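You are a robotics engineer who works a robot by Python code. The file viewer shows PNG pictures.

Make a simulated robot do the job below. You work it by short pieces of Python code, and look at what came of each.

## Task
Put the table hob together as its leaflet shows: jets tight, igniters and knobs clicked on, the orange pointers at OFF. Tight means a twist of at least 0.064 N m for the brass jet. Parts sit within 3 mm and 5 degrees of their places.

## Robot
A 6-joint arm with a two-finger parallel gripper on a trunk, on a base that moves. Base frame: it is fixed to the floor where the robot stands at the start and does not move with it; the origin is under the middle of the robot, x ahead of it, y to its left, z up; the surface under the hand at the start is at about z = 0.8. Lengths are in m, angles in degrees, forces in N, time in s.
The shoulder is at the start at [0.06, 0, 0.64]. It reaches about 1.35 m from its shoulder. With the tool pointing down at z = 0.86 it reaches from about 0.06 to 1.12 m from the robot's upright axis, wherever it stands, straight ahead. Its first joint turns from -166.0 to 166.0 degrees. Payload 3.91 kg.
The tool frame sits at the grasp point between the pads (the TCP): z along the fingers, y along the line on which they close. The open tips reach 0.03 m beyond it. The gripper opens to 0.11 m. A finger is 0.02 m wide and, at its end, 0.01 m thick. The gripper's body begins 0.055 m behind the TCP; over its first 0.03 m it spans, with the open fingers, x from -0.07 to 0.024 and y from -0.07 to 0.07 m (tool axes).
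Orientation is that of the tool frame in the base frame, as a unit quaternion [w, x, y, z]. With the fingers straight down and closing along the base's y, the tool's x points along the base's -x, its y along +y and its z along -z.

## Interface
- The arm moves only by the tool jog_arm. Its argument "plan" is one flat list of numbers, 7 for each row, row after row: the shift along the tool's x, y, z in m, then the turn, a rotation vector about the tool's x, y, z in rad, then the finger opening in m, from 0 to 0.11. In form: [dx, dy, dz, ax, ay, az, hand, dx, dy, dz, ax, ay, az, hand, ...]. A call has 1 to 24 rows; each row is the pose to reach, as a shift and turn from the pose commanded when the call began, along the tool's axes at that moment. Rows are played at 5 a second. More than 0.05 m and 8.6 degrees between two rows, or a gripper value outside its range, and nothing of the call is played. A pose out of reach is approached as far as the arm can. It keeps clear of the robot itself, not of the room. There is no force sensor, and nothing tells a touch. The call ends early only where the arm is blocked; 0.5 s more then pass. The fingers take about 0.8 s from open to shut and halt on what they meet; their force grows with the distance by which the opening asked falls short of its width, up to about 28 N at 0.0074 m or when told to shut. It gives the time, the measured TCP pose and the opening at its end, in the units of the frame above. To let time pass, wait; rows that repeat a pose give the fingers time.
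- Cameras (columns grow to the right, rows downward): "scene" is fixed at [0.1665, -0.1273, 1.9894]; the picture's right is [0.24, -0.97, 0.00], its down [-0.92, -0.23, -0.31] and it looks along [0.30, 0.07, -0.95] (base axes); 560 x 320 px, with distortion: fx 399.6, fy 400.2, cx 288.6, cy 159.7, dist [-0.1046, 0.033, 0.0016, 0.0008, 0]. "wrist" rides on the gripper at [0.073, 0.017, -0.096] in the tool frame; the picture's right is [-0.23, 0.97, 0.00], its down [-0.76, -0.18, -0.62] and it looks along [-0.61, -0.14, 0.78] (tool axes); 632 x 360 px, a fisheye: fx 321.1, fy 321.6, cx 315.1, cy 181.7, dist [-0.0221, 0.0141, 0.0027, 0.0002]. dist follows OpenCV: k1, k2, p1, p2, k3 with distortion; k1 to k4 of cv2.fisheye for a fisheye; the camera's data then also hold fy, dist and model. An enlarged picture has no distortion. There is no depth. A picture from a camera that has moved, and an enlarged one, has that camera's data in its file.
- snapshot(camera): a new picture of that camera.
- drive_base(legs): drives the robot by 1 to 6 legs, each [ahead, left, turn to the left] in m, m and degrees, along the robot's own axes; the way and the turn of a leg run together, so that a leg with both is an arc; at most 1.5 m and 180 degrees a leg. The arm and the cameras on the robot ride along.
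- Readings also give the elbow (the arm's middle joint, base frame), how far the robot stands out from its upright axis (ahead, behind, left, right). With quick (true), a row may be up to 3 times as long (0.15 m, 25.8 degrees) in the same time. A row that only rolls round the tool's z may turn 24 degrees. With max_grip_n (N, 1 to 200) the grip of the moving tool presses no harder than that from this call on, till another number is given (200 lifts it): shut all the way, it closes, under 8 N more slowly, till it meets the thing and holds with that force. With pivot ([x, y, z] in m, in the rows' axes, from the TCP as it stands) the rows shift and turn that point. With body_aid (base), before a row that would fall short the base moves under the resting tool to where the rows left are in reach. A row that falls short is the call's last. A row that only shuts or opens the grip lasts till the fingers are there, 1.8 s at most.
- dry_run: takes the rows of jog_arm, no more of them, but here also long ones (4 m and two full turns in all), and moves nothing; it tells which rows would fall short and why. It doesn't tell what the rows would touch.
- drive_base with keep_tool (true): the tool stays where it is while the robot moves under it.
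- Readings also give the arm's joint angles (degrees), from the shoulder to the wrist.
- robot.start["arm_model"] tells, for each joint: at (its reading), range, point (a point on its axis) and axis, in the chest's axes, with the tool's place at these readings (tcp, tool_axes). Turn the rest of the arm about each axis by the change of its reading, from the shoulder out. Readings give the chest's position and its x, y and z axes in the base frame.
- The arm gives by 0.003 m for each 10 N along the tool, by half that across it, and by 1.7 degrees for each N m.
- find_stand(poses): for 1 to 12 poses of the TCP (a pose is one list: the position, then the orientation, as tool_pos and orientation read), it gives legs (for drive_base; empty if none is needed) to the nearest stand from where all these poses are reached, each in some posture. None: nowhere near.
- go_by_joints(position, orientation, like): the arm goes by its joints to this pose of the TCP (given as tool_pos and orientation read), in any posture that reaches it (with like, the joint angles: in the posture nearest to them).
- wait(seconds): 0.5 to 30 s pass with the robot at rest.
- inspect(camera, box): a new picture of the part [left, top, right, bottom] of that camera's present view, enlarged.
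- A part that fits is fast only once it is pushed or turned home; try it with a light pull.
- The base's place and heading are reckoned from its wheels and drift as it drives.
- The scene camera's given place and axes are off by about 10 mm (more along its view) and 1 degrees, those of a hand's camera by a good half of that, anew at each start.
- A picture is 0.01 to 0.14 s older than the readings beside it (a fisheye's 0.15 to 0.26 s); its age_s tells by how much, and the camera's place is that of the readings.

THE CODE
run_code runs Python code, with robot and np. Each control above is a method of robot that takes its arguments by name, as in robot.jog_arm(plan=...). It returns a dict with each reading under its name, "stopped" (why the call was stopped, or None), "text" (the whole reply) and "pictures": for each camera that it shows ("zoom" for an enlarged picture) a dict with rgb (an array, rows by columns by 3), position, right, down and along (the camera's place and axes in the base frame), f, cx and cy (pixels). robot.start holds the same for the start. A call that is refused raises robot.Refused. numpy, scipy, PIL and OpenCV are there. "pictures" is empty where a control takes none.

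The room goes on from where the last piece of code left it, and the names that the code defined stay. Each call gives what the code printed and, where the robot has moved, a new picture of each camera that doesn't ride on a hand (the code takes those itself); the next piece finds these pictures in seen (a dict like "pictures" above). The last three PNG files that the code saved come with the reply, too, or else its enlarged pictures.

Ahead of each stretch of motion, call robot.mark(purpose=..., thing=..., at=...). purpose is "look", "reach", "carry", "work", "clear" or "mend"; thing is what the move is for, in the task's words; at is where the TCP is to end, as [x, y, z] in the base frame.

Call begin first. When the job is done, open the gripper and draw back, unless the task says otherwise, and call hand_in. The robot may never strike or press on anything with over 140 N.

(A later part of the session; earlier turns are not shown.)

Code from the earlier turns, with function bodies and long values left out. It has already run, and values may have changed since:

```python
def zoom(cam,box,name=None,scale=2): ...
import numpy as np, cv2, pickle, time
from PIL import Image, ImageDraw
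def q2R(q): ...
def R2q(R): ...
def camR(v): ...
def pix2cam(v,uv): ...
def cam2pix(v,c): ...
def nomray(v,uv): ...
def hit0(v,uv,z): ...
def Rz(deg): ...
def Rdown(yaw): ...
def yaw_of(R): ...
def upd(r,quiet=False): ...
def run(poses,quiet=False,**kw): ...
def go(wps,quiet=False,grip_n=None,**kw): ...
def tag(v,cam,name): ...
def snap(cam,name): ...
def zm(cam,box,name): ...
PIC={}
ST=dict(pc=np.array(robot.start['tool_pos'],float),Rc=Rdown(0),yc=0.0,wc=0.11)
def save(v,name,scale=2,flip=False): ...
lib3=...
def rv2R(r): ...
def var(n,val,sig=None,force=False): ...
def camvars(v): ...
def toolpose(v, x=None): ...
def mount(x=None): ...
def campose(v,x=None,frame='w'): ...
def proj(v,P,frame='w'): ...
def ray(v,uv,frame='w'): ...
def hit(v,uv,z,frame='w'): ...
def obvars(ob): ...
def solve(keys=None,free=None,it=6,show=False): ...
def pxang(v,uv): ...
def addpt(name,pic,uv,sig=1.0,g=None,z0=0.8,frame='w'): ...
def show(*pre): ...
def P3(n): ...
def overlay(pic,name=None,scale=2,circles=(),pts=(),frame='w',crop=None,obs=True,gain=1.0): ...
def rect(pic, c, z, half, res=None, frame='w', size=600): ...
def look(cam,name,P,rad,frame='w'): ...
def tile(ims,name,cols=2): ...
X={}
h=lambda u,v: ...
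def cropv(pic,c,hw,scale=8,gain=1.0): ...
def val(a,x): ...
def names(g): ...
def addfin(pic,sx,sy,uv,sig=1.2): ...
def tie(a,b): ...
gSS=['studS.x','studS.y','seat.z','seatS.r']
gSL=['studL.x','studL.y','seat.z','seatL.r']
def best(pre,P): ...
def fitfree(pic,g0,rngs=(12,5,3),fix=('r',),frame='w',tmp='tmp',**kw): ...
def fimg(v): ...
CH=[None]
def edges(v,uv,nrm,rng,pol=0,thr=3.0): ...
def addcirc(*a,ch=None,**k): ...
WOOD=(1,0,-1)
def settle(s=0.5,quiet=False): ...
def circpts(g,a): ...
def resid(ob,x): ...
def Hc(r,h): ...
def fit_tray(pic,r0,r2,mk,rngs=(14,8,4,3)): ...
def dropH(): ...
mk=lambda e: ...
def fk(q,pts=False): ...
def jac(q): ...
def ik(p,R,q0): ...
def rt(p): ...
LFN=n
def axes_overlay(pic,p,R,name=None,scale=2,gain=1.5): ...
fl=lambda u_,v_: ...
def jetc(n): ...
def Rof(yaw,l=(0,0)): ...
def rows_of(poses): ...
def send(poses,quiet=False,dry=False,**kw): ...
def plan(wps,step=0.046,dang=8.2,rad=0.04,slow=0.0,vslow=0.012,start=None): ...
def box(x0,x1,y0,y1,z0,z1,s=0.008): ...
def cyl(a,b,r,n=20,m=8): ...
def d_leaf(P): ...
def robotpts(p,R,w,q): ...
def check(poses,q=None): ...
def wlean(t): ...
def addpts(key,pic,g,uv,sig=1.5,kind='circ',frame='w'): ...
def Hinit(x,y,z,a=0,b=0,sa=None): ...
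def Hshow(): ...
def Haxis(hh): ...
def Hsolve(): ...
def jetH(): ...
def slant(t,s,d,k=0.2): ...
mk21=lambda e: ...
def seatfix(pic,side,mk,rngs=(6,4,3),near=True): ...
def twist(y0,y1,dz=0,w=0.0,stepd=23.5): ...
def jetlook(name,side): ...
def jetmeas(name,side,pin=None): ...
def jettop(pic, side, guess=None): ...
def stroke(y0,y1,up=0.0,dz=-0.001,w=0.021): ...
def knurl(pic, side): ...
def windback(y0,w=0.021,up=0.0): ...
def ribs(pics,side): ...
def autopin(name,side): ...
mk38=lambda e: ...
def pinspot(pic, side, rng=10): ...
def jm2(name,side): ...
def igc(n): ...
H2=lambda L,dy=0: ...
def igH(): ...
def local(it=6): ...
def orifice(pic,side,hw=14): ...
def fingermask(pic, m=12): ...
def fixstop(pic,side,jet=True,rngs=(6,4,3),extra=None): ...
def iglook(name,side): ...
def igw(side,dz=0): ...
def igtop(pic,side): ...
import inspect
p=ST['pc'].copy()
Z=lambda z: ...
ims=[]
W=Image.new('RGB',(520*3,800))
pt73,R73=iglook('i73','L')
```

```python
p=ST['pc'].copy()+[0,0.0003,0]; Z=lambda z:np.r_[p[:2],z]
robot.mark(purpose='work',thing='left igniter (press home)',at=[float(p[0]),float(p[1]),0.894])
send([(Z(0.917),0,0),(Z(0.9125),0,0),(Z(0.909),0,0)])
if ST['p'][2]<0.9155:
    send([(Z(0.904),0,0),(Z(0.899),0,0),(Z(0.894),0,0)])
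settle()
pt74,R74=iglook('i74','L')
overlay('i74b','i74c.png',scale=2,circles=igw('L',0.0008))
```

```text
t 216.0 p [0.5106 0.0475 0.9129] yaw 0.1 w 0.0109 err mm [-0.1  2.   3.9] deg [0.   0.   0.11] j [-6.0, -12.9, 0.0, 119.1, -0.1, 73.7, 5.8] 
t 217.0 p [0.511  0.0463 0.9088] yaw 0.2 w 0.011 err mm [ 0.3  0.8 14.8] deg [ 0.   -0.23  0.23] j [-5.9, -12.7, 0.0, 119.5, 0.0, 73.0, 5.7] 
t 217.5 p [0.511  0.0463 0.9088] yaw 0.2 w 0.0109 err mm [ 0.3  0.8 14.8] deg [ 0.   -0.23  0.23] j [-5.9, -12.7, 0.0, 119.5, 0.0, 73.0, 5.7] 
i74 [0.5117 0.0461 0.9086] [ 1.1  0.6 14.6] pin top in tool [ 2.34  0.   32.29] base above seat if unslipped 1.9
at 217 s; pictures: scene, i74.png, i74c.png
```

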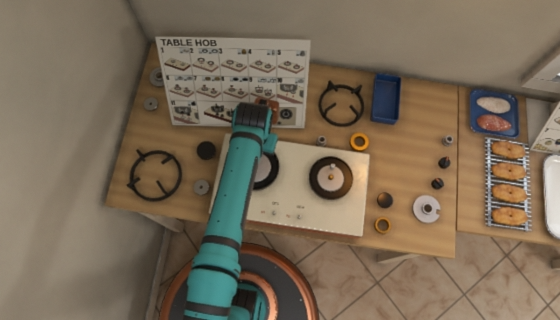

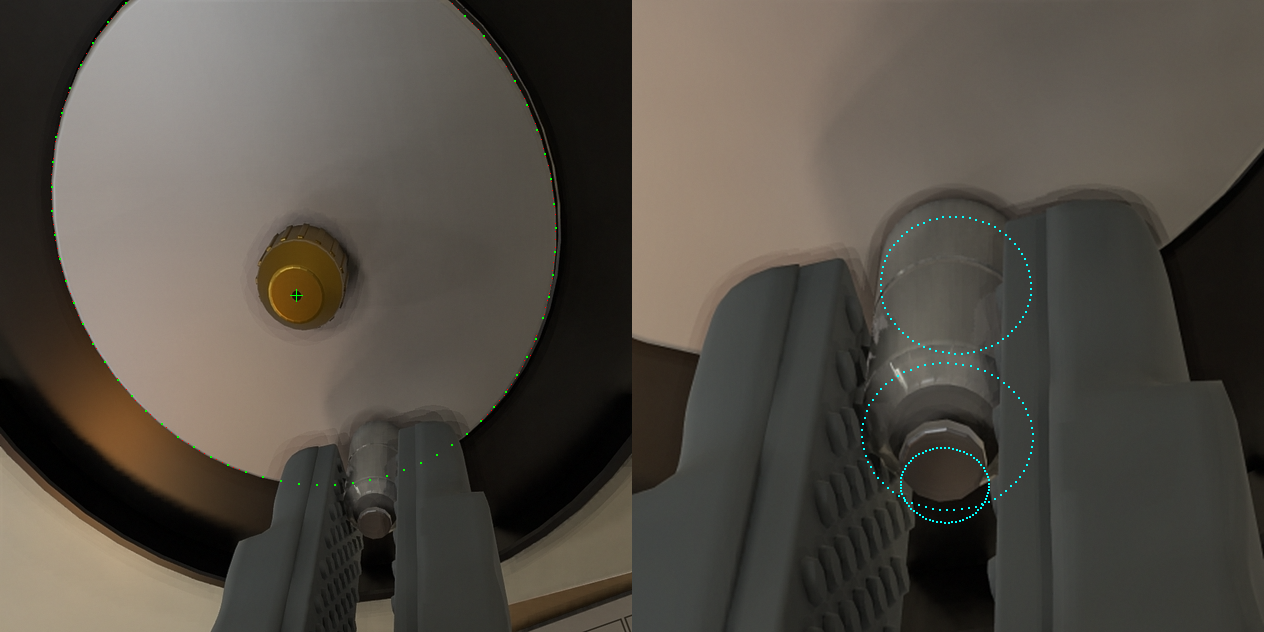

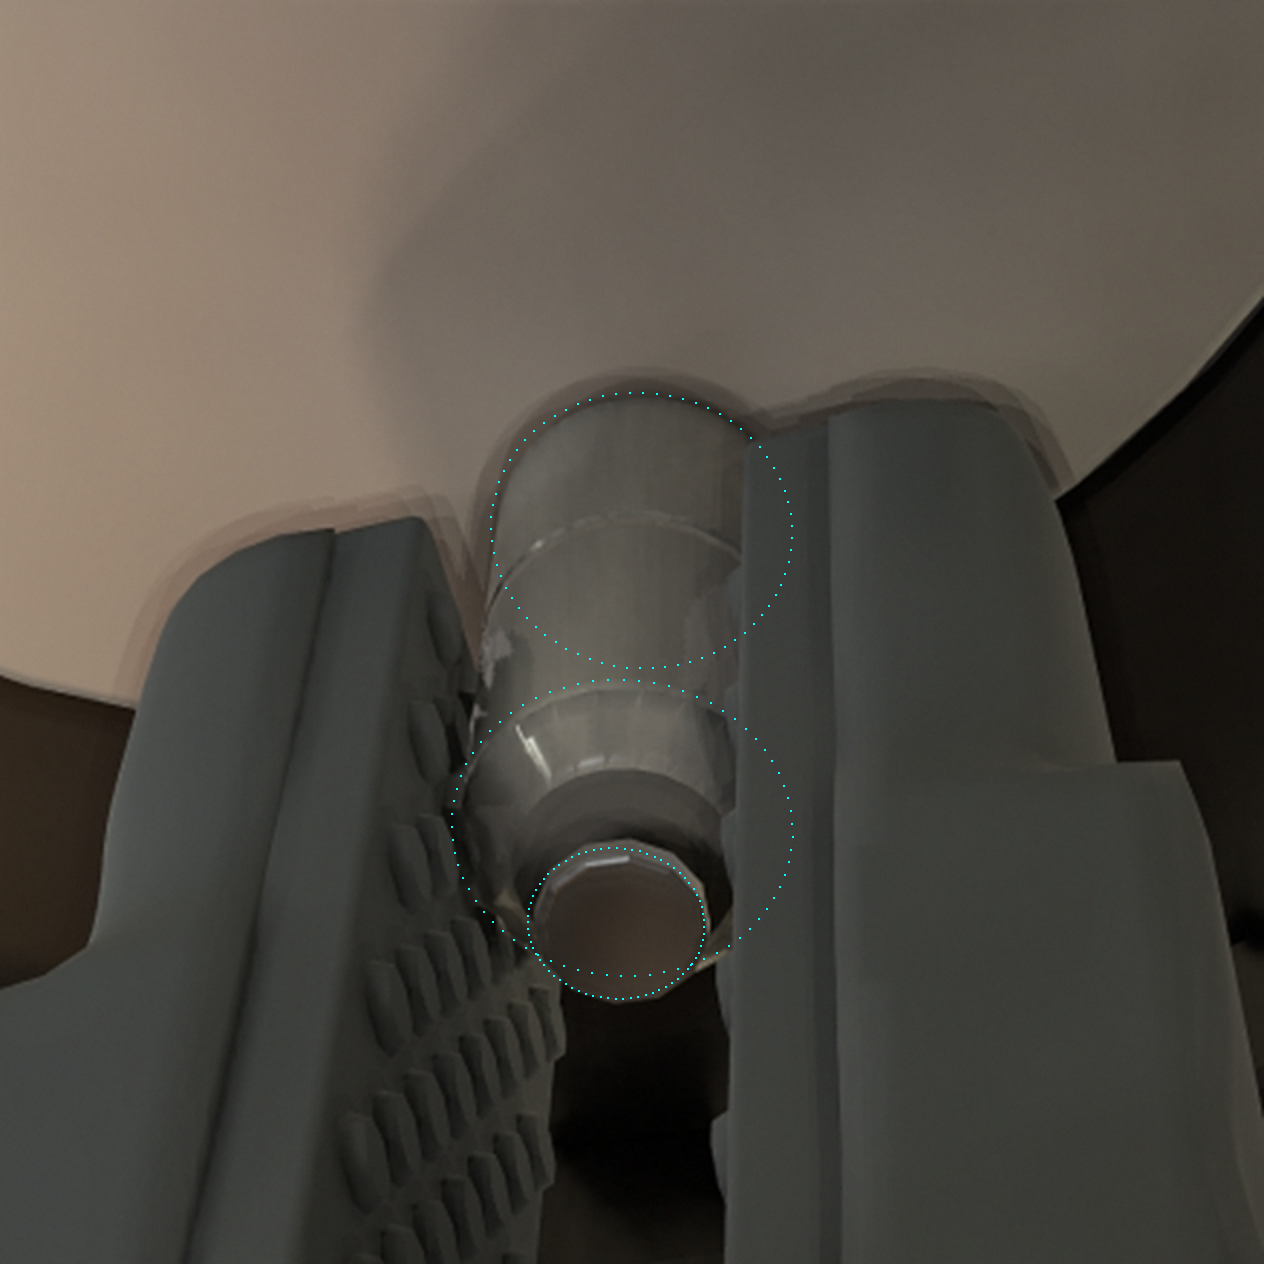

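```python
robot.mark(purpose='work',thing='left igniter (light pull)',at=[float(p[0]),float(p[1]),0.911])
send([(Z(0.904),0,0)])
send([(Z(0.904),0,0)],max_grip_n=1.5)
settle(0.5)
send([(Z(0.9075),0,0),(Z(0.911),0,0)])
settle()
pt75,R75=iglook('i75','L')
overlay('i75b','i75c.png',scale=2,circles=igw('L',0.0008))
```

```text
t 218.0 p [0.5111 0.0464 0.9088] yaw 0.2 w 0.0109 err mm [0.4 0.9 4.8] deg [-0.11  0.    0.23] j [-6.0, -12.7, 0.0, 119.5, -0.1, 73.2, 5.8] 
t 218.6 p [0.511  0.0465 0.9089] yaw 0.2 w 0.0112 err mm [0.3 1.  4.9] deg [-0.23 -0.11  0.23] j [-6.0, -12.8, 0.0, 119.5, -0.2, 73.1, 5.9] 
t 219.1 p [0.511  0.0465 0.9089] yaw 0.2 w 0.0113 err mm [0.3 1.  4.9] deg [-0.23 -0.11  0.23] j [-6.1, -12.8, 0.0, 119.5, -0.3, 73.1, 5.9] 
t 220.3 p [0.5114 0.0467 0.9121] yaw 0.2 w 0.0119 err mm [0.7 1.2 1.1] deg [-0.23  0.11  0.23] j [-6.0, -12.8, 0.0, 119.1, -0.2, 73.7, 5.9] 
t 220.8 p [0.5114 0.0467 0.9122] yaw 0.2 w 0.012 err mm [0.7 1.2 1.2] deg [-0.23  0.11  0.23] j [-6.0, -12.8, 0.0, 119.1, -0.3, 73.7, 5.9] 
i75 [0.5123 0.0463 0.9122] [1.6 0.8 1.2] pin top in tool [ 2.74 -0.08 35.83] base above seat if unslipped 5.4
at 221 s; pictures: scene, i75.png, i75c.png
```

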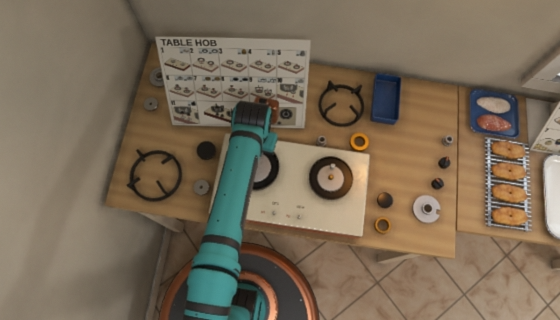

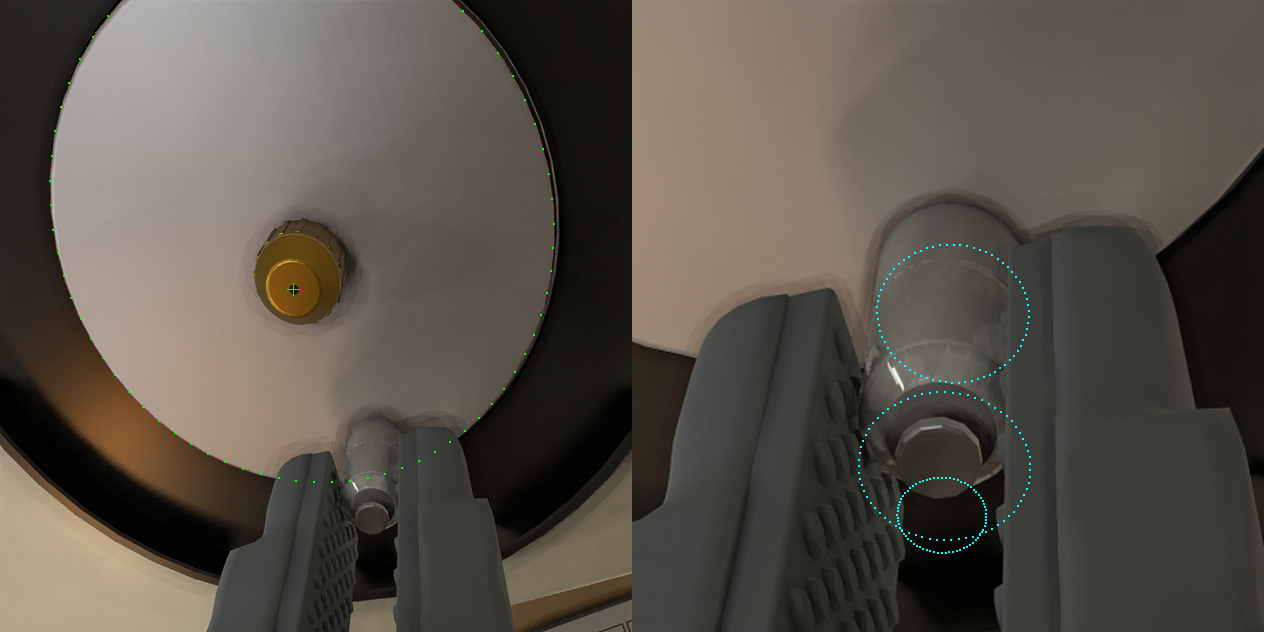

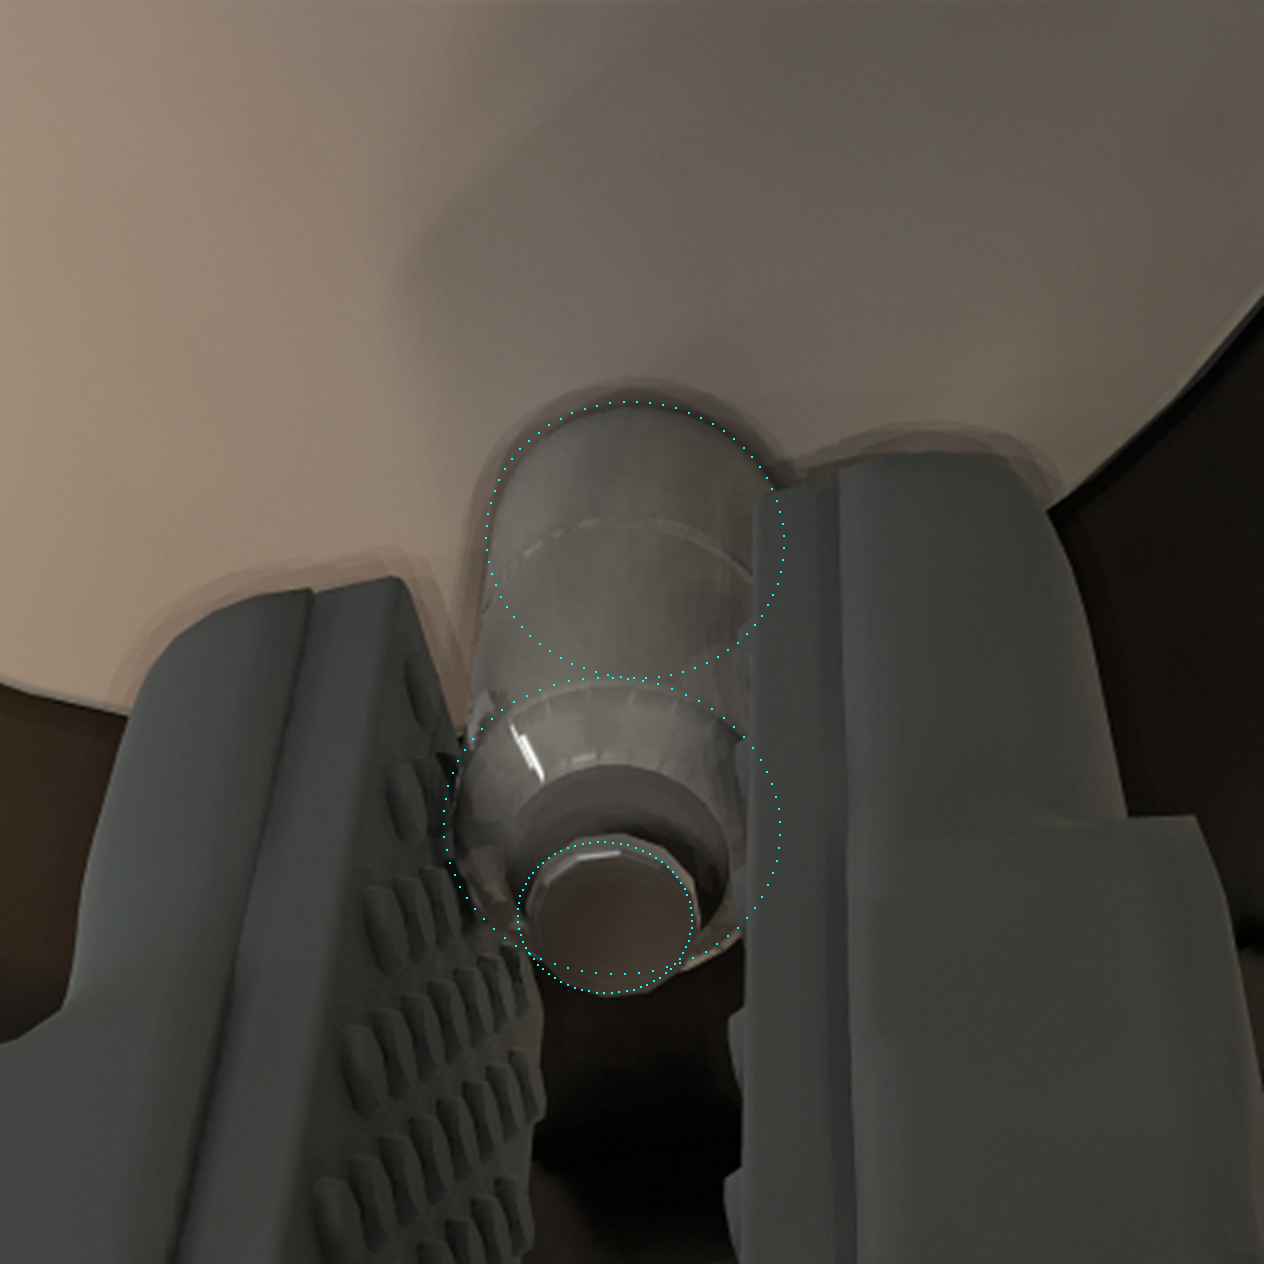

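```python
a=zm('scene',[302,120,342,160],'sA0'); b=zm('scene',[429,120,469,160],'sB0')
c=zm('scene',[400,180,456,236],'sbS0')
def im_(n,s=1,gain=1.0):
    a=np.clip(PIC[n]['rgb'].astype(float)*gain,0,255).astype(np.uint8); im=Image.fromarray(a); return im.resize((int(im.width*s),int(im.height*s)),Image.LANCZOS)
tile([im_('sA0'),im_('sB0'),im_('sbS0')],'t1.png')
print(LFN if 'LFN' in globals() else None)
print([k for k in PIC if not k.startswith('full')][:120])
import os; print([f for f in os.listdir('.') if f.endswith('.png')][:200])
```

```text
[ 0.84633018  0.19943554 -0.49391364]
['w0', 's0', 'w0a', 'w0b', 'w0c', 'w0d', 'w0e', 'w0f', 's0_0', 's0_1', 's0_2', 's0_3', 's0_4', 's0_5', 's0_6', 's0_7', 's0_8', 's0_9', 's0_10', 's0_11', 's0_12', 's0_13', 's0_14', 's0_15', 's0_16', 's0_17', 's0_18', 's0_19', 's0_20', 's0_21', 's0_22', 's0_23', 's0_24', 'w1', 's1', 's1_0', 's1_1', 's1_2', 's1_3', 's1_4', 's1_5', 's1_6', 's1_7', 's1_8', 's1_9', 's1_10', 's1_11', 's1_12', 's1_13', 's1_14', 's1_15', 's1_16', 's1_17', 's1_18', 's1_19', 'w1a', 'w1b', 'w1c', 'w1d', 'w1e', 'w1f', 'sa', 'sb', 'sc', 'w2a', 'w2f', 's2', 'w2b', 'w2k', 'w2c', 'w3a', 'w3f', 'w3b', 'w4a', 'w4f', 'w5a', 'w5f', 'w6a', 'w6f', 'w7a', 'w7b', 'w7s', 'w7c', 'w7d', 'w7l', 'w8a', 'sTS', 'w9a', 'sTL', 'w10a', 'w11a', 'w12a', 'w13a', 'w14a', 'w15a', 'w16a', 'w17a', 'sW1', 'sW2', 'sJ', 'sG1', 'w18a', 'w18b', 'sTS2', 'w18c', 'w19a', 'w19b', 'w20a', 'w21a', 'w21b', 'w22a', 'w22b', 'w23a', 'w23b', 'w24a', 'w24b', 'w25a', 'w25b', 'w26a', 'w26b']
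['ribs.png', 't.png', 'w69.png', 'w58.png', 'w62.png', 'i71c.png', 'w63.png', 'i73c.png', 'w67.png', 'w61.png', 'i73.png', 'i71.png', 'cmpS.png', 'w.png', 'z0.png', 'i74c.png', 't3.png', 'w66.png', 'z1.png', 'w57.png', 'i70.png', 'i2q2.png', 'i70c.png', 'w55.png', 'w64.png', 'i72.png', 't2.png', 'w52.png', 'i75c.png', 'w56.png', 'w53.png', 'w54.png', 'w68.png', 'w0.png', 'i72c.png', 'i75.png', 'z2.png', 'i74.png', 'w65.png', 't1.png', 'cmpL.png', 'i2q.png']
at 221 s; pictures: t1.png
```

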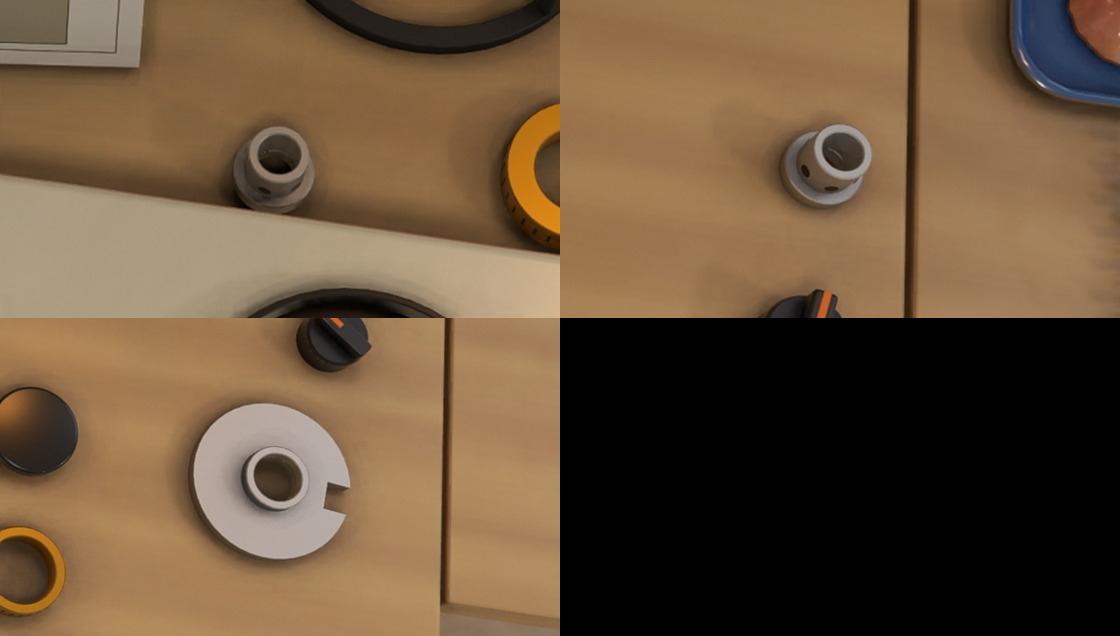

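```python
tile([im_(k) for k in ['w0a','w0b','w0c','w0d']],'t1.png')
tile([im_(k) for k in ['w0e','w0f','w1a','w1b']],'t2.png')
tile([im_(k) for k in ['w1c','w1d','w1e','w1f']],'t3.png')
```

```text
at 221 s; pictures: t1.png, t2.png, t3.png
```

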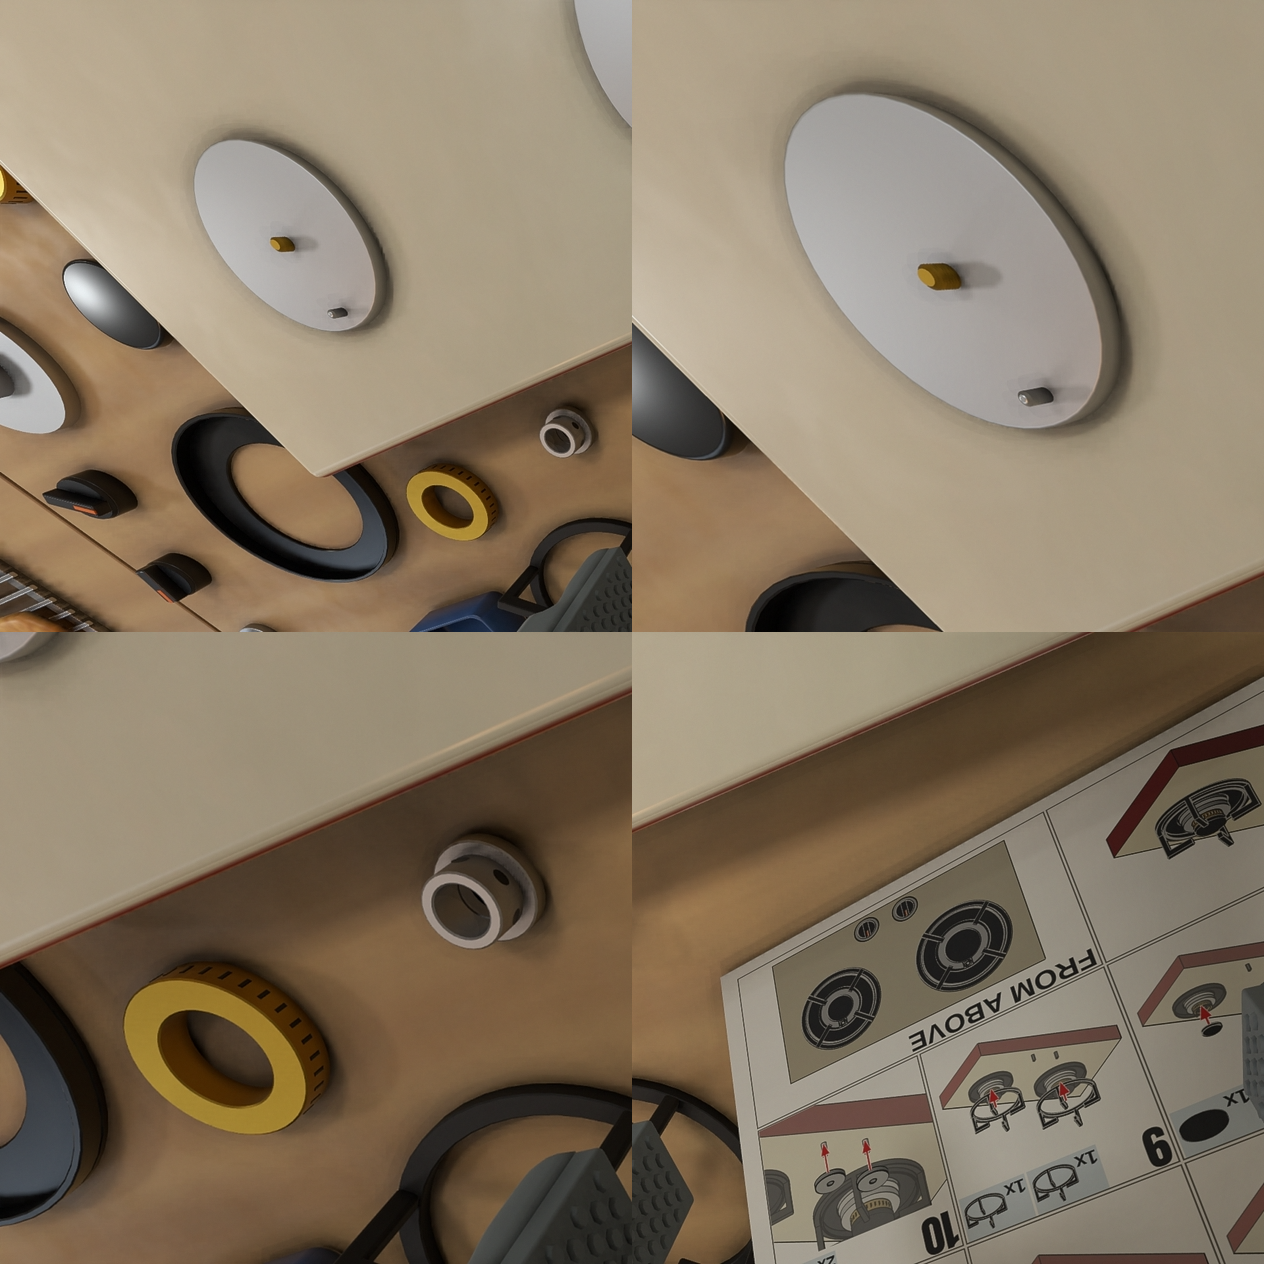

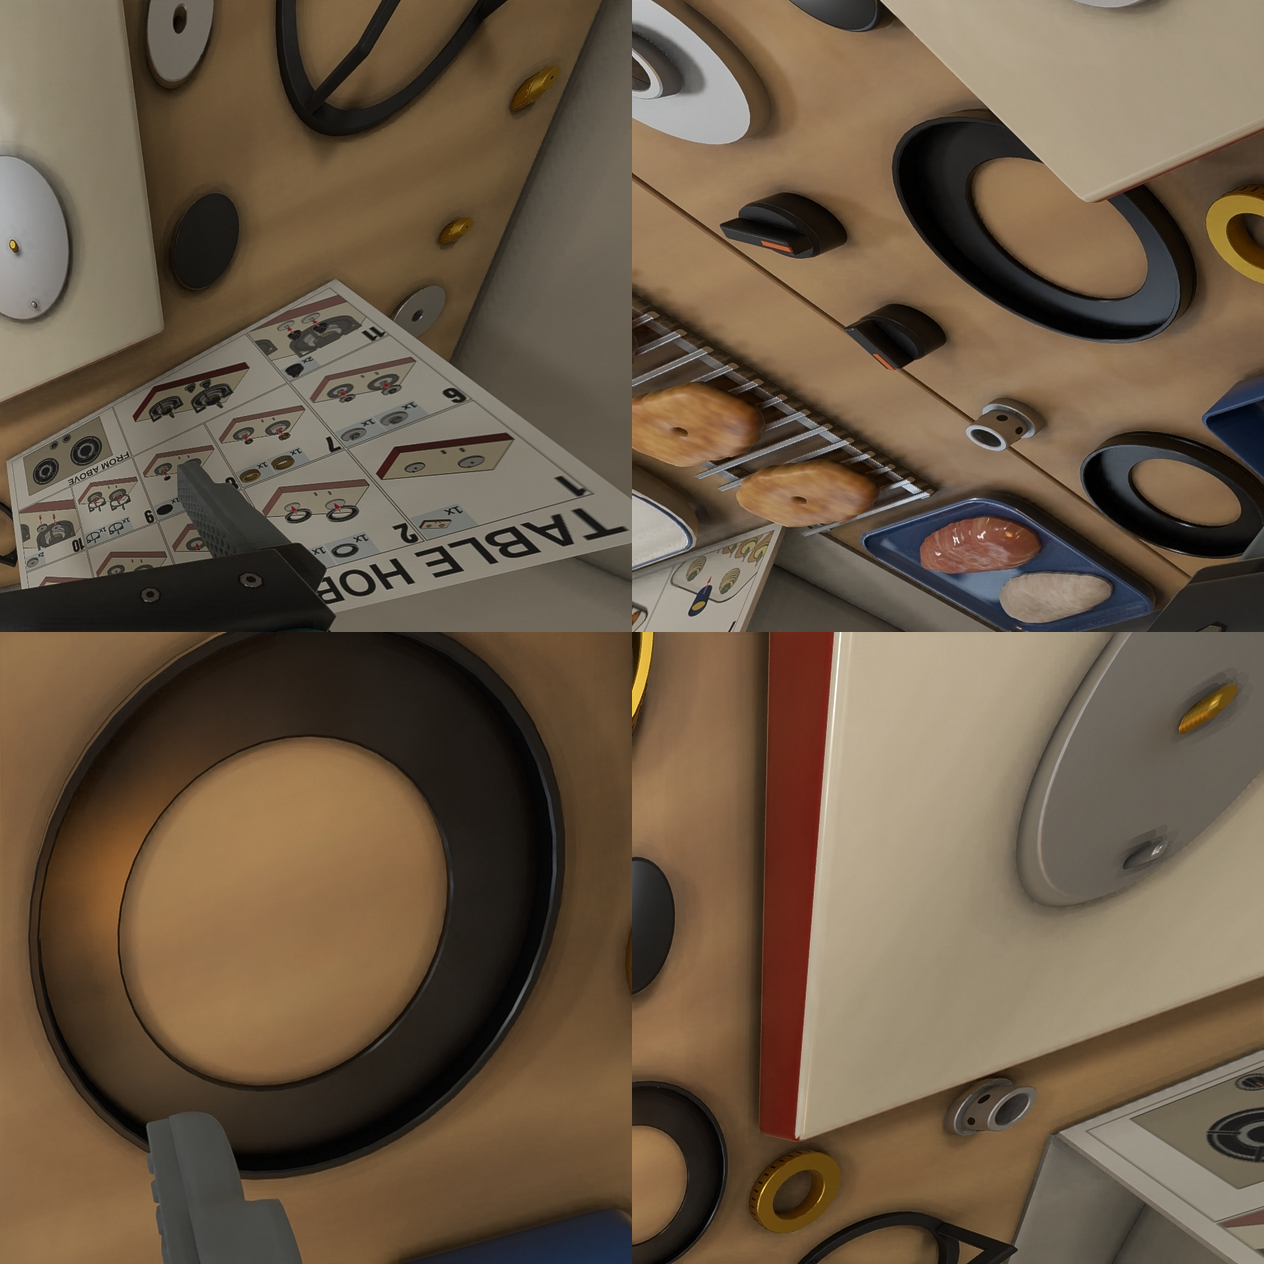

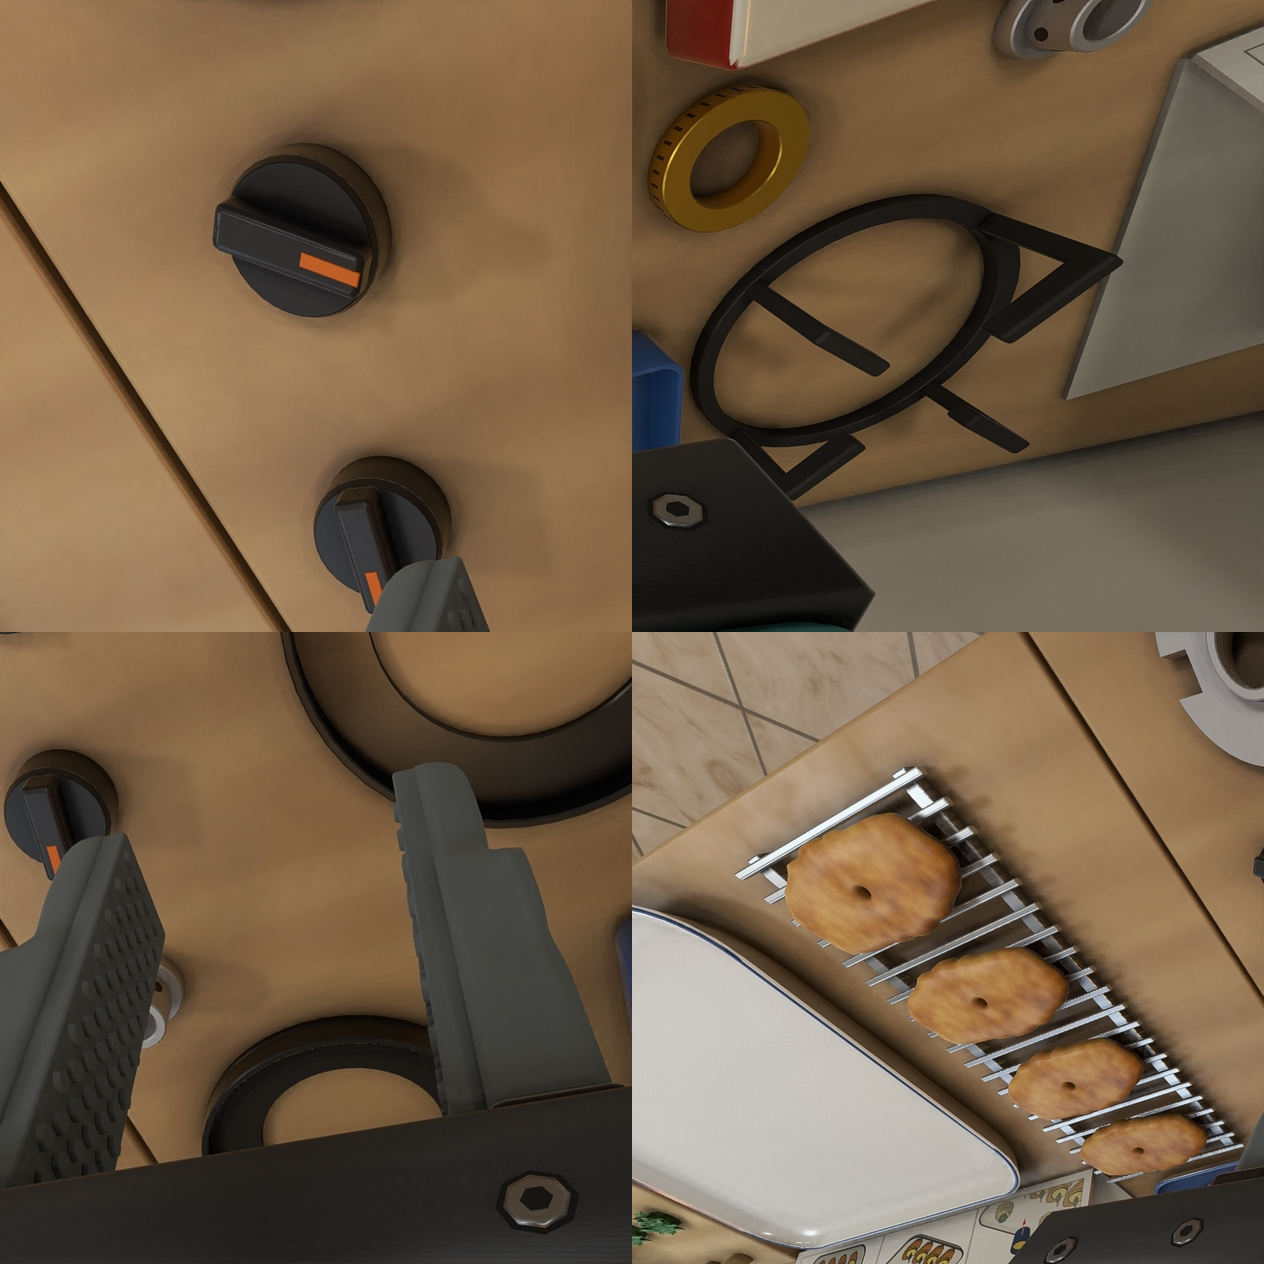

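```python
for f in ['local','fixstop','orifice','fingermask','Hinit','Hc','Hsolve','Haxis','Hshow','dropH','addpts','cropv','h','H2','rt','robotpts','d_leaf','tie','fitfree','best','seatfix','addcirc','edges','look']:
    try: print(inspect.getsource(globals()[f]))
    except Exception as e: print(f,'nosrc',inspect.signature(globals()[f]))
print(WOOD,CH,gSL,gSS); print({k:round(v,4) for k,v in X.items() if not k[0] in 'wsi' or k.startswith('seat') or k.startswith('stud')}.__repr__()[:3000])
```

```text
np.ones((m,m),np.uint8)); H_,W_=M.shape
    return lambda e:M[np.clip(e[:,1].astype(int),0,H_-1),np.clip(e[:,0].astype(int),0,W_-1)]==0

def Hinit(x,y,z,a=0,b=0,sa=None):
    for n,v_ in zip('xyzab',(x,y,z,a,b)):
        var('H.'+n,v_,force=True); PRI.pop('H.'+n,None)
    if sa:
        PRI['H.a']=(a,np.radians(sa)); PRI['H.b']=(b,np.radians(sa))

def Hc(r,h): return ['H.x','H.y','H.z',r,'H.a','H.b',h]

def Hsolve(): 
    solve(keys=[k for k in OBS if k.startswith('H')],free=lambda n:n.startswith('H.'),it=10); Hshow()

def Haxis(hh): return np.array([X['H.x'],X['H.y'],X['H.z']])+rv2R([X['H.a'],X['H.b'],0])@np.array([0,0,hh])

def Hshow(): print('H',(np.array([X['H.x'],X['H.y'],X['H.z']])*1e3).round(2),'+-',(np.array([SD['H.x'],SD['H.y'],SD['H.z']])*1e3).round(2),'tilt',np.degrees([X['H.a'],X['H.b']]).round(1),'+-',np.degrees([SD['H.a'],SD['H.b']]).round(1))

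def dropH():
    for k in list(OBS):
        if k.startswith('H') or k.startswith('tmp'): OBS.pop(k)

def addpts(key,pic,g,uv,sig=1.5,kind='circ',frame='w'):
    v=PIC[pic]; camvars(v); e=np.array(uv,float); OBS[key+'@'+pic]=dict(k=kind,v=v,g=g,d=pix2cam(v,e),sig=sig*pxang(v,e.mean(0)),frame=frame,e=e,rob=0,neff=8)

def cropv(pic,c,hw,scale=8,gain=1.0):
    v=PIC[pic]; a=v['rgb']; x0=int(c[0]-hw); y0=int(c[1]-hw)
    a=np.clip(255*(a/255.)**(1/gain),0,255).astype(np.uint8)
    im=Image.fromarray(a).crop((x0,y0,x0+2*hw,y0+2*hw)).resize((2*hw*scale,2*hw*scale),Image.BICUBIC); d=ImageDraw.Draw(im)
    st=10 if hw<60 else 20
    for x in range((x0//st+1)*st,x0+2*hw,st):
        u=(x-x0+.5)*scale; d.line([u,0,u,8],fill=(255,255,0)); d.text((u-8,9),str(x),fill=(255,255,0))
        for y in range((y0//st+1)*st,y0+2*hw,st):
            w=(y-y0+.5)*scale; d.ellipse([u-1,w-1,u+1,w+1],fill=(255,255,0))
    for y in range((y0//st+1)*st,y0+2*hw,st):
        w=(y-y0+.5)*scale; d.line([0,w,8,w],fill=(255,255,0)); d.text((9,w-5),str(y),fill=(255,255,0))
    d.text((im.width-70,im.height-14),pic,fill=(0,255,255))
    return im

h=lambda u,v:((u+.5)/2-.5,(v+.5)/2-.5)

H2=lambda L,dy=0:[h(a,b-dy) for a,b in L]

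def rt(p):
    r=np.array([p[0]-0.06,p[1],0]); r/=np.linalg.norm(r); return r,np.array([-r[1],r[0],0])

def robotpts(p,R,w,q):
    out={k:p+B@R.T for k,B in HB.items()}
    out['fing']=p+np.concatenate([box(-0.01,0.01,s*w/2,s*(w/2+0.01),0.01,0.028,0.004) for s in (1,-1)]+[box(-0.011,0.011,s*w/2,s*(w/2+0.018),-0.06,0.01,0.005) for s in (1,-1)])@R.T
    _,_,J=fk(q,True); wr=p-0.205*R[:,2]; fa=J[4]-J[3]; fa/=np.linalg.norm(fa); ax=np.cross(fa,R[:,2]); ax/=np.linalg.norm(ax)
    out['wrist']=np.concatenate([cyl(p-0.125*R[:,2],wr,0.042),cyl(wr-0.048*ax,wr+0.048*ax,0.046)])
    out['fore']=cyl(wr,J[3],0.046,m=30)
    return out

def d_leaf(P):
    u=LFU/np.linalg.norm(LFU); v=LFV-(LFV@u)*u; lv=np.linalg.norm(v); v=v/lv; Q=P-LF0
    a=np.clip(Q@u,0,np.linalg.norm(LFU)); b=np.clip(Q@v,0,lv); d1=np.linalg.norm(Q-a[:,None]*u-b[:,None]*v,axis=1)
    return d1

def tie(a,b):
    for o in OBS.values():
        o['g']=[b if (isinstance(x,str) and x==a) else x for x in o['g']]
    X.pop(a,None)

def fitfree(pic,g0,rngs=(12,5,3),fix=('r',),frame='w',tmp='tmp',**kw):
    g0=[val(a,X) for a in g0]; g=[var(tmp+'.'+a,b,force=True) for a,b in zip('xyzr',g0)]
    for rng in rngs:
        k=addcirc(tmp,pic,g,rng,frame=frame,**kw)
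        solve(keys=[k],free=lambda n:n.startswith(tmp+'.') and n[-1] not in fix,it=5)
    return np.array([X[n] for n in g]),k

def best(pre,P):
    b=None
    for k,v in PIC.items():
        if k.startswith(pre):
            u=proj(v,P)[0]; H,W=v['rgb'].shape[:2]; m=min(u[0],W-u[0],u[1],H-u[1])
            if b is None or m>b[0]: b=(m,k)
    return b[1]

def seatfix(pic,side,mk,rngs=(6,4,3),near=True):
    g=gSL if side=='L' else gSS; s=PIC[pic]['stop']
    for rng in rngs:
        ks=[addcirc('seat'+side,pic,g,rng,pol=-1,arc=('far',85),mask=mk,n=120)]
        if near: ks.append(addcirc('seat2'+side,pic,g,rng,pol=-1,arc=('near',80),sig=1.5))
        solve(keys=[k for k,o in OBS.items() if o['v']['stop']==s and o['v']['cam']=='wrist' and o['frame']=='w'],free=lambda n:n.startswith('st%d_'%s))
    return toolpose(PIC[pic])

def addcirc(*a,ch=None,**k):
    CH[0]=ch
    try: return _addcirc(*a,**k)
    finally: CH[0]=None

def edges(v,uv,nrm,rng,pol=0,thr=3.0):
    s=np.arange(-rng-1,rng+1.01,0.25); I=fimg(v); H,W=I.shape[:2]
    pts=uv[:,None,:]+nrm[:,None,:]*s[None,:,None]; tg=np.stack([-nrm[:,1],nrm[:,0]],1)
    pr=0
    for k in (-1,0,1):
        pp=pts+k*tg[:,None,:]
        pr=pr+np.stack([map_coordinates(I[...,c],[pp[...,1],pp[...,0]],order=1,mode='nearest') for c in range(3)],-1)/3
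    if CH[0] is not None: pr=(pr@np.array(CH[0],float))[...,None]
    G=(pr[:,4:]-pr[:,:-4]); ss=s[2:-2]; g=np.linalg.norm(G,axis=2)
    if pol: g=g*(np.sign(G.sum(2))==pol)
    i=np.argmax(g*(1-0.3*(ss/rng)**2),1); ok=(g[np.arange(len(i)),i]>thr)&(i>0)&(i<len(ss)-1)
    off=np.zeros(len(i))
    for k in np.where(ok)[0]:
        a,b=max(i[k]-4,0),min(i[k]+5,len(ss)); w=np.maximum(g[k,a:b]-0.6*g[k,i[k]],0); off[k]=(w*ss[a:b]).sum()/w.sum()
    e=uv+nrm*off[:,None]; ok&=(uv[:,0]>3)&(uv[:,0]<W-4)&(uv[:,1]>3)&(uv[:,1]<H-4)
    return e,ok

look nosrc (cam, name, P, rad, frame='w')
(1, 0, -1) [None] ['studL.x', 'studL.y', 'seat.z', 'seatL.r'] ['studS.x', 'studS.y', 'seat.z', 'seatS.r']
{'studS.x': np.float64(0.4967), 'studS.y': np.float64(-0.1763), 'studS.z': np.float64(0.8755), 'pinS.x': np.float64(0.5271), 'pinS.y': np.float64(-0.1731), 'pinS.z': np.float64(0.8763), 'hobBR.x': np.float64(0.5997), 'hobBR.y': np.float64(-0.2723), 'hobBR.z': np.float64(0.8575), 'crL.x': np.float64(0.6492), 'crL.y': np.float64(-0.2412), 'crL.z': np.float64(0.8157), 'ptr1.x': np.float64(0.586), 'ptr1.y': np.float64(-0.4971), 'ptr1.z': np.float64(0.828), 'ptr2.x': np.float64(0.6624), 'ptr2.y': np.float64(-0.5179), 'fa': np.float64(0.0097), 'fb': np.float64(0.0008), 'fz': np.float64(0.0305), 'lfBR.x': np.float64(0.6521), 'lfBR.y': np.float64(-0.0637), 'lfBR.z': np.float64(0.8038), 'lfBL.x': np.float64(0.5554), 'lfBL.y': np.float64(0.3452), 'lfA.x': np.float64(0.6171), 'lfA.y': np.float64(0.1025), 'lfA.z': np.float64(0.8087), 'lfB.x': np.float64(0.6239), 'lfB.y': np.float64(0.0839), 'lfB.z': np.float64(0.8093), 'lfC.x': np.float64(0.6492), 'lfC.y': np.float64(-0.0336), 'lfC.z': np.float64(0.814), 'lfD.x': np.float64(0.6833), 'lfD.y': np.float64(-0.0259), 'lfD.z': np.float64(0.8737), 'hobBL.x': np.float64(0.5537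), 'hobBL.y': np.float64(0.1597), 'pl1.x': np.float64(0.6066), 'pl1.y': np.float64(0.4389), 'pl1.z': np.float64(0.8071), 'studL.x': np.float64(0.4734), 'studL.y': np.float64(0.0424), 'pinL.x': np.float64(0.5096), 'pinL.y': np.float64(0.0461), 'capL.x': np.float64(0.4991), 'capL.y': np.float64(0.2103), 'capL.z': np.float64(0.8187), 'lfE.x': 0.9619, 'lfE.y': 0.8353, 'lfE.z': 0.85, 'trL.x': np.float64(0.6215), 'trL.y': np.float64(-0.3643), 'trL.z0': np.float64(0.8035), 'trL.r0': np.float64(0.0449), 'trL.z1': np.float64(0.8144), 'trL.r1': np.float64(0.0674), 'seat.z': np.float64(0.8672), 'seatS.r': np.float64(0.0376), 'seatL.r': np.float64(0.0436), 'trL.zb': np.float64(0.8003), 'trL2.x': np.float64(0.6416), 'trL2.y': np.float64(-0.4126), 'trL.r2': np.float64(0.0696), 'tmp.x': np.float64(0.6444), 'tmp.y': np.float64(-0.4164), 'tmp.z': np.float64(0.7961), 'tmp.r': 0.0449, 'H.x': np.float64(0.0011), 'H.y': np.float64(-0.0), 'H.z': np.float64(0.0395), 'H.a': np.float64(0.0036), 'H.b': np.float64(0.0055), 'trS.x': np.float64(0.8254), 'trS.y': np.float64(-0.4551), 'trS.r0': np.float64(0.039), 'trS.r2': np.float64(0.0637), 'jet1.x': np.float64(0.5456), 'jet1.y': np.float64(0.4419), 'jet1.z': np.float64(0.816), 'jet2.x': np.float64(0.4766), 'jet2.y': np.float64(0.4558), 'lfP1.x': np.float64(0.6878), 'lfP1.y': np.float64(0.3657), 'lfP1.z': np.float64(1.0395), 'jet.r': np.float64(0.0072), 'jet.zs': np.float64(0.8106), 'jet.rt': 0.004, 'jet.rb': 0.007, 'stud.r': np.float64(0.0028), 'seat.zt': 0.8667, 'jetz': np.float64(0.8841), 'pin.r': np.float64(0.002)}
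at 221 s; pictures: none, as the robot has not moved
```

```python
print(lib3[:2200])
tile([cropv('w0c',(483,258),80,4),cropv('w1b',(358,475),60,5),cropv('sA0',(274,170),60,5),cropv('sB0',(266,165),60,5)],'t1.png')
```

```text
        c=(np.array(g)-o)@R; c=c/np.linalg.norm(c); dd=ob['d']
at 221 s; pictures: t1.png
```

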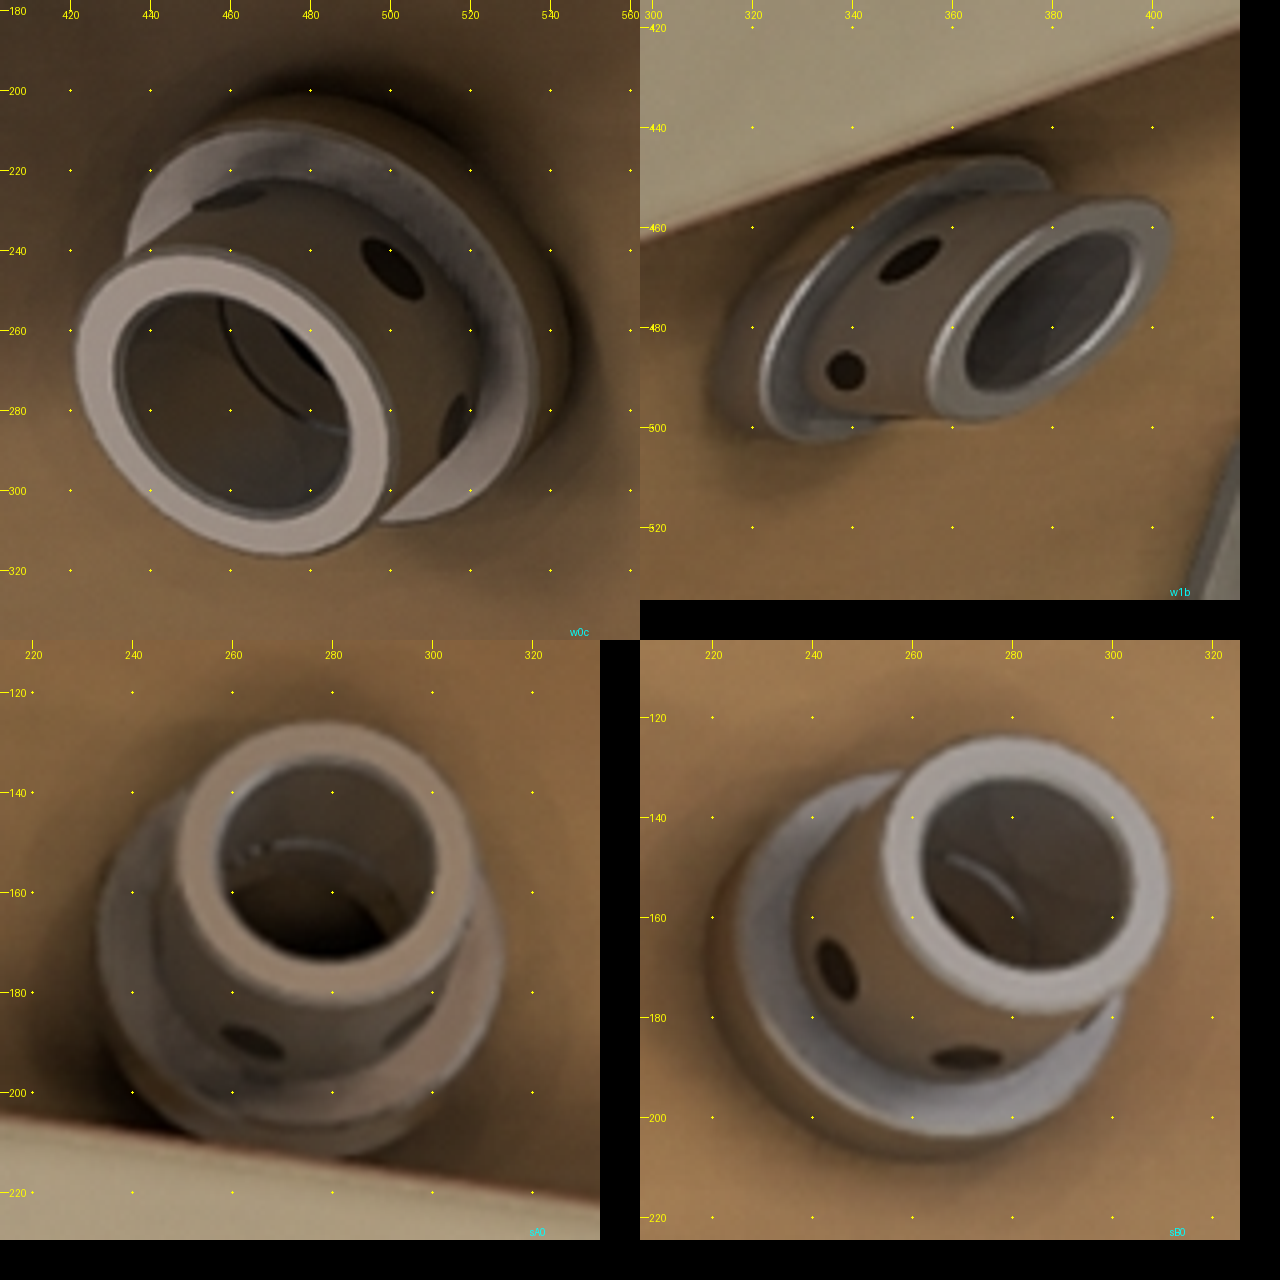

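```python
for n,v_ in (('svA.x',0.6237),('svA.y',-0.126),('sv.zt',0.824),('sv.ro',0.0113),('sv.ri',0.008),('sv.zf',0.807),('sv.rf',0.015)): var(n,v_,force=True)
hb_=hit(PIC['sB0'],(282.5,151),0.824)[0]; print(hb_, hit(PIC['sA0'],(278.5,154),0.824)[0])
var('svB.x',hb_[0],force=True); var('svB.y',hb_[1],force=True)
def svg(n): return [[n+'.x',n+'.y','sv.zt','sv.ro'],[n+'.x',n+'.y','sv.zt','sv.ri'],[n+'.x',n+'.y','sv.zf','sv.rf']]
for rng in (5,3,2):
    ks=[]
    for n,pics in (('svA',('w0c','w1b','sA0')),('svB',('sB0',))):
        g=svg(n)
        for pic in pics:
            ks+=[addcirc(n+'o',pic,g[0],rng,pol=-1,arc=('near',150)),addcirc(n+'i',pic,g[1],rng,pol=1),addcirc(n+'f',pic,g[2],rng,pol=-1,arc=('near',70),sig=1.0)]
    solve(keys=ks,free=lambda n:n.startswith('sv'))
show('sv')
tile([overlay('w0c',scale=4,crop=(1600,700,2240,1340)),overlay('w1b',scale=4,crop=(1120,1600,1760,2240)),overlay('sA0',scale=4,crop=(780,360,1420,1000)),overlay('sB0',scale=4,crop=(780,360,1420,1000))],'t1.png')
```

```text
[ 0.730848   -0.51766662  0.824     ] [ 0.62280223 -0.12572701  0.824     ]
sv A.x=0.6223(0.1) A.y=-0.1259(0.1) .zt=0.8253(0.1) .ro=0.0115(0.0) .ri=0.0085(0.0) .zf=0.8063(0.5) .rf=0.0157(0.2) B.x=0.7302(0.1) B.y=-0.5173(0.1)
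at 221 s; pictures: t1.png
```

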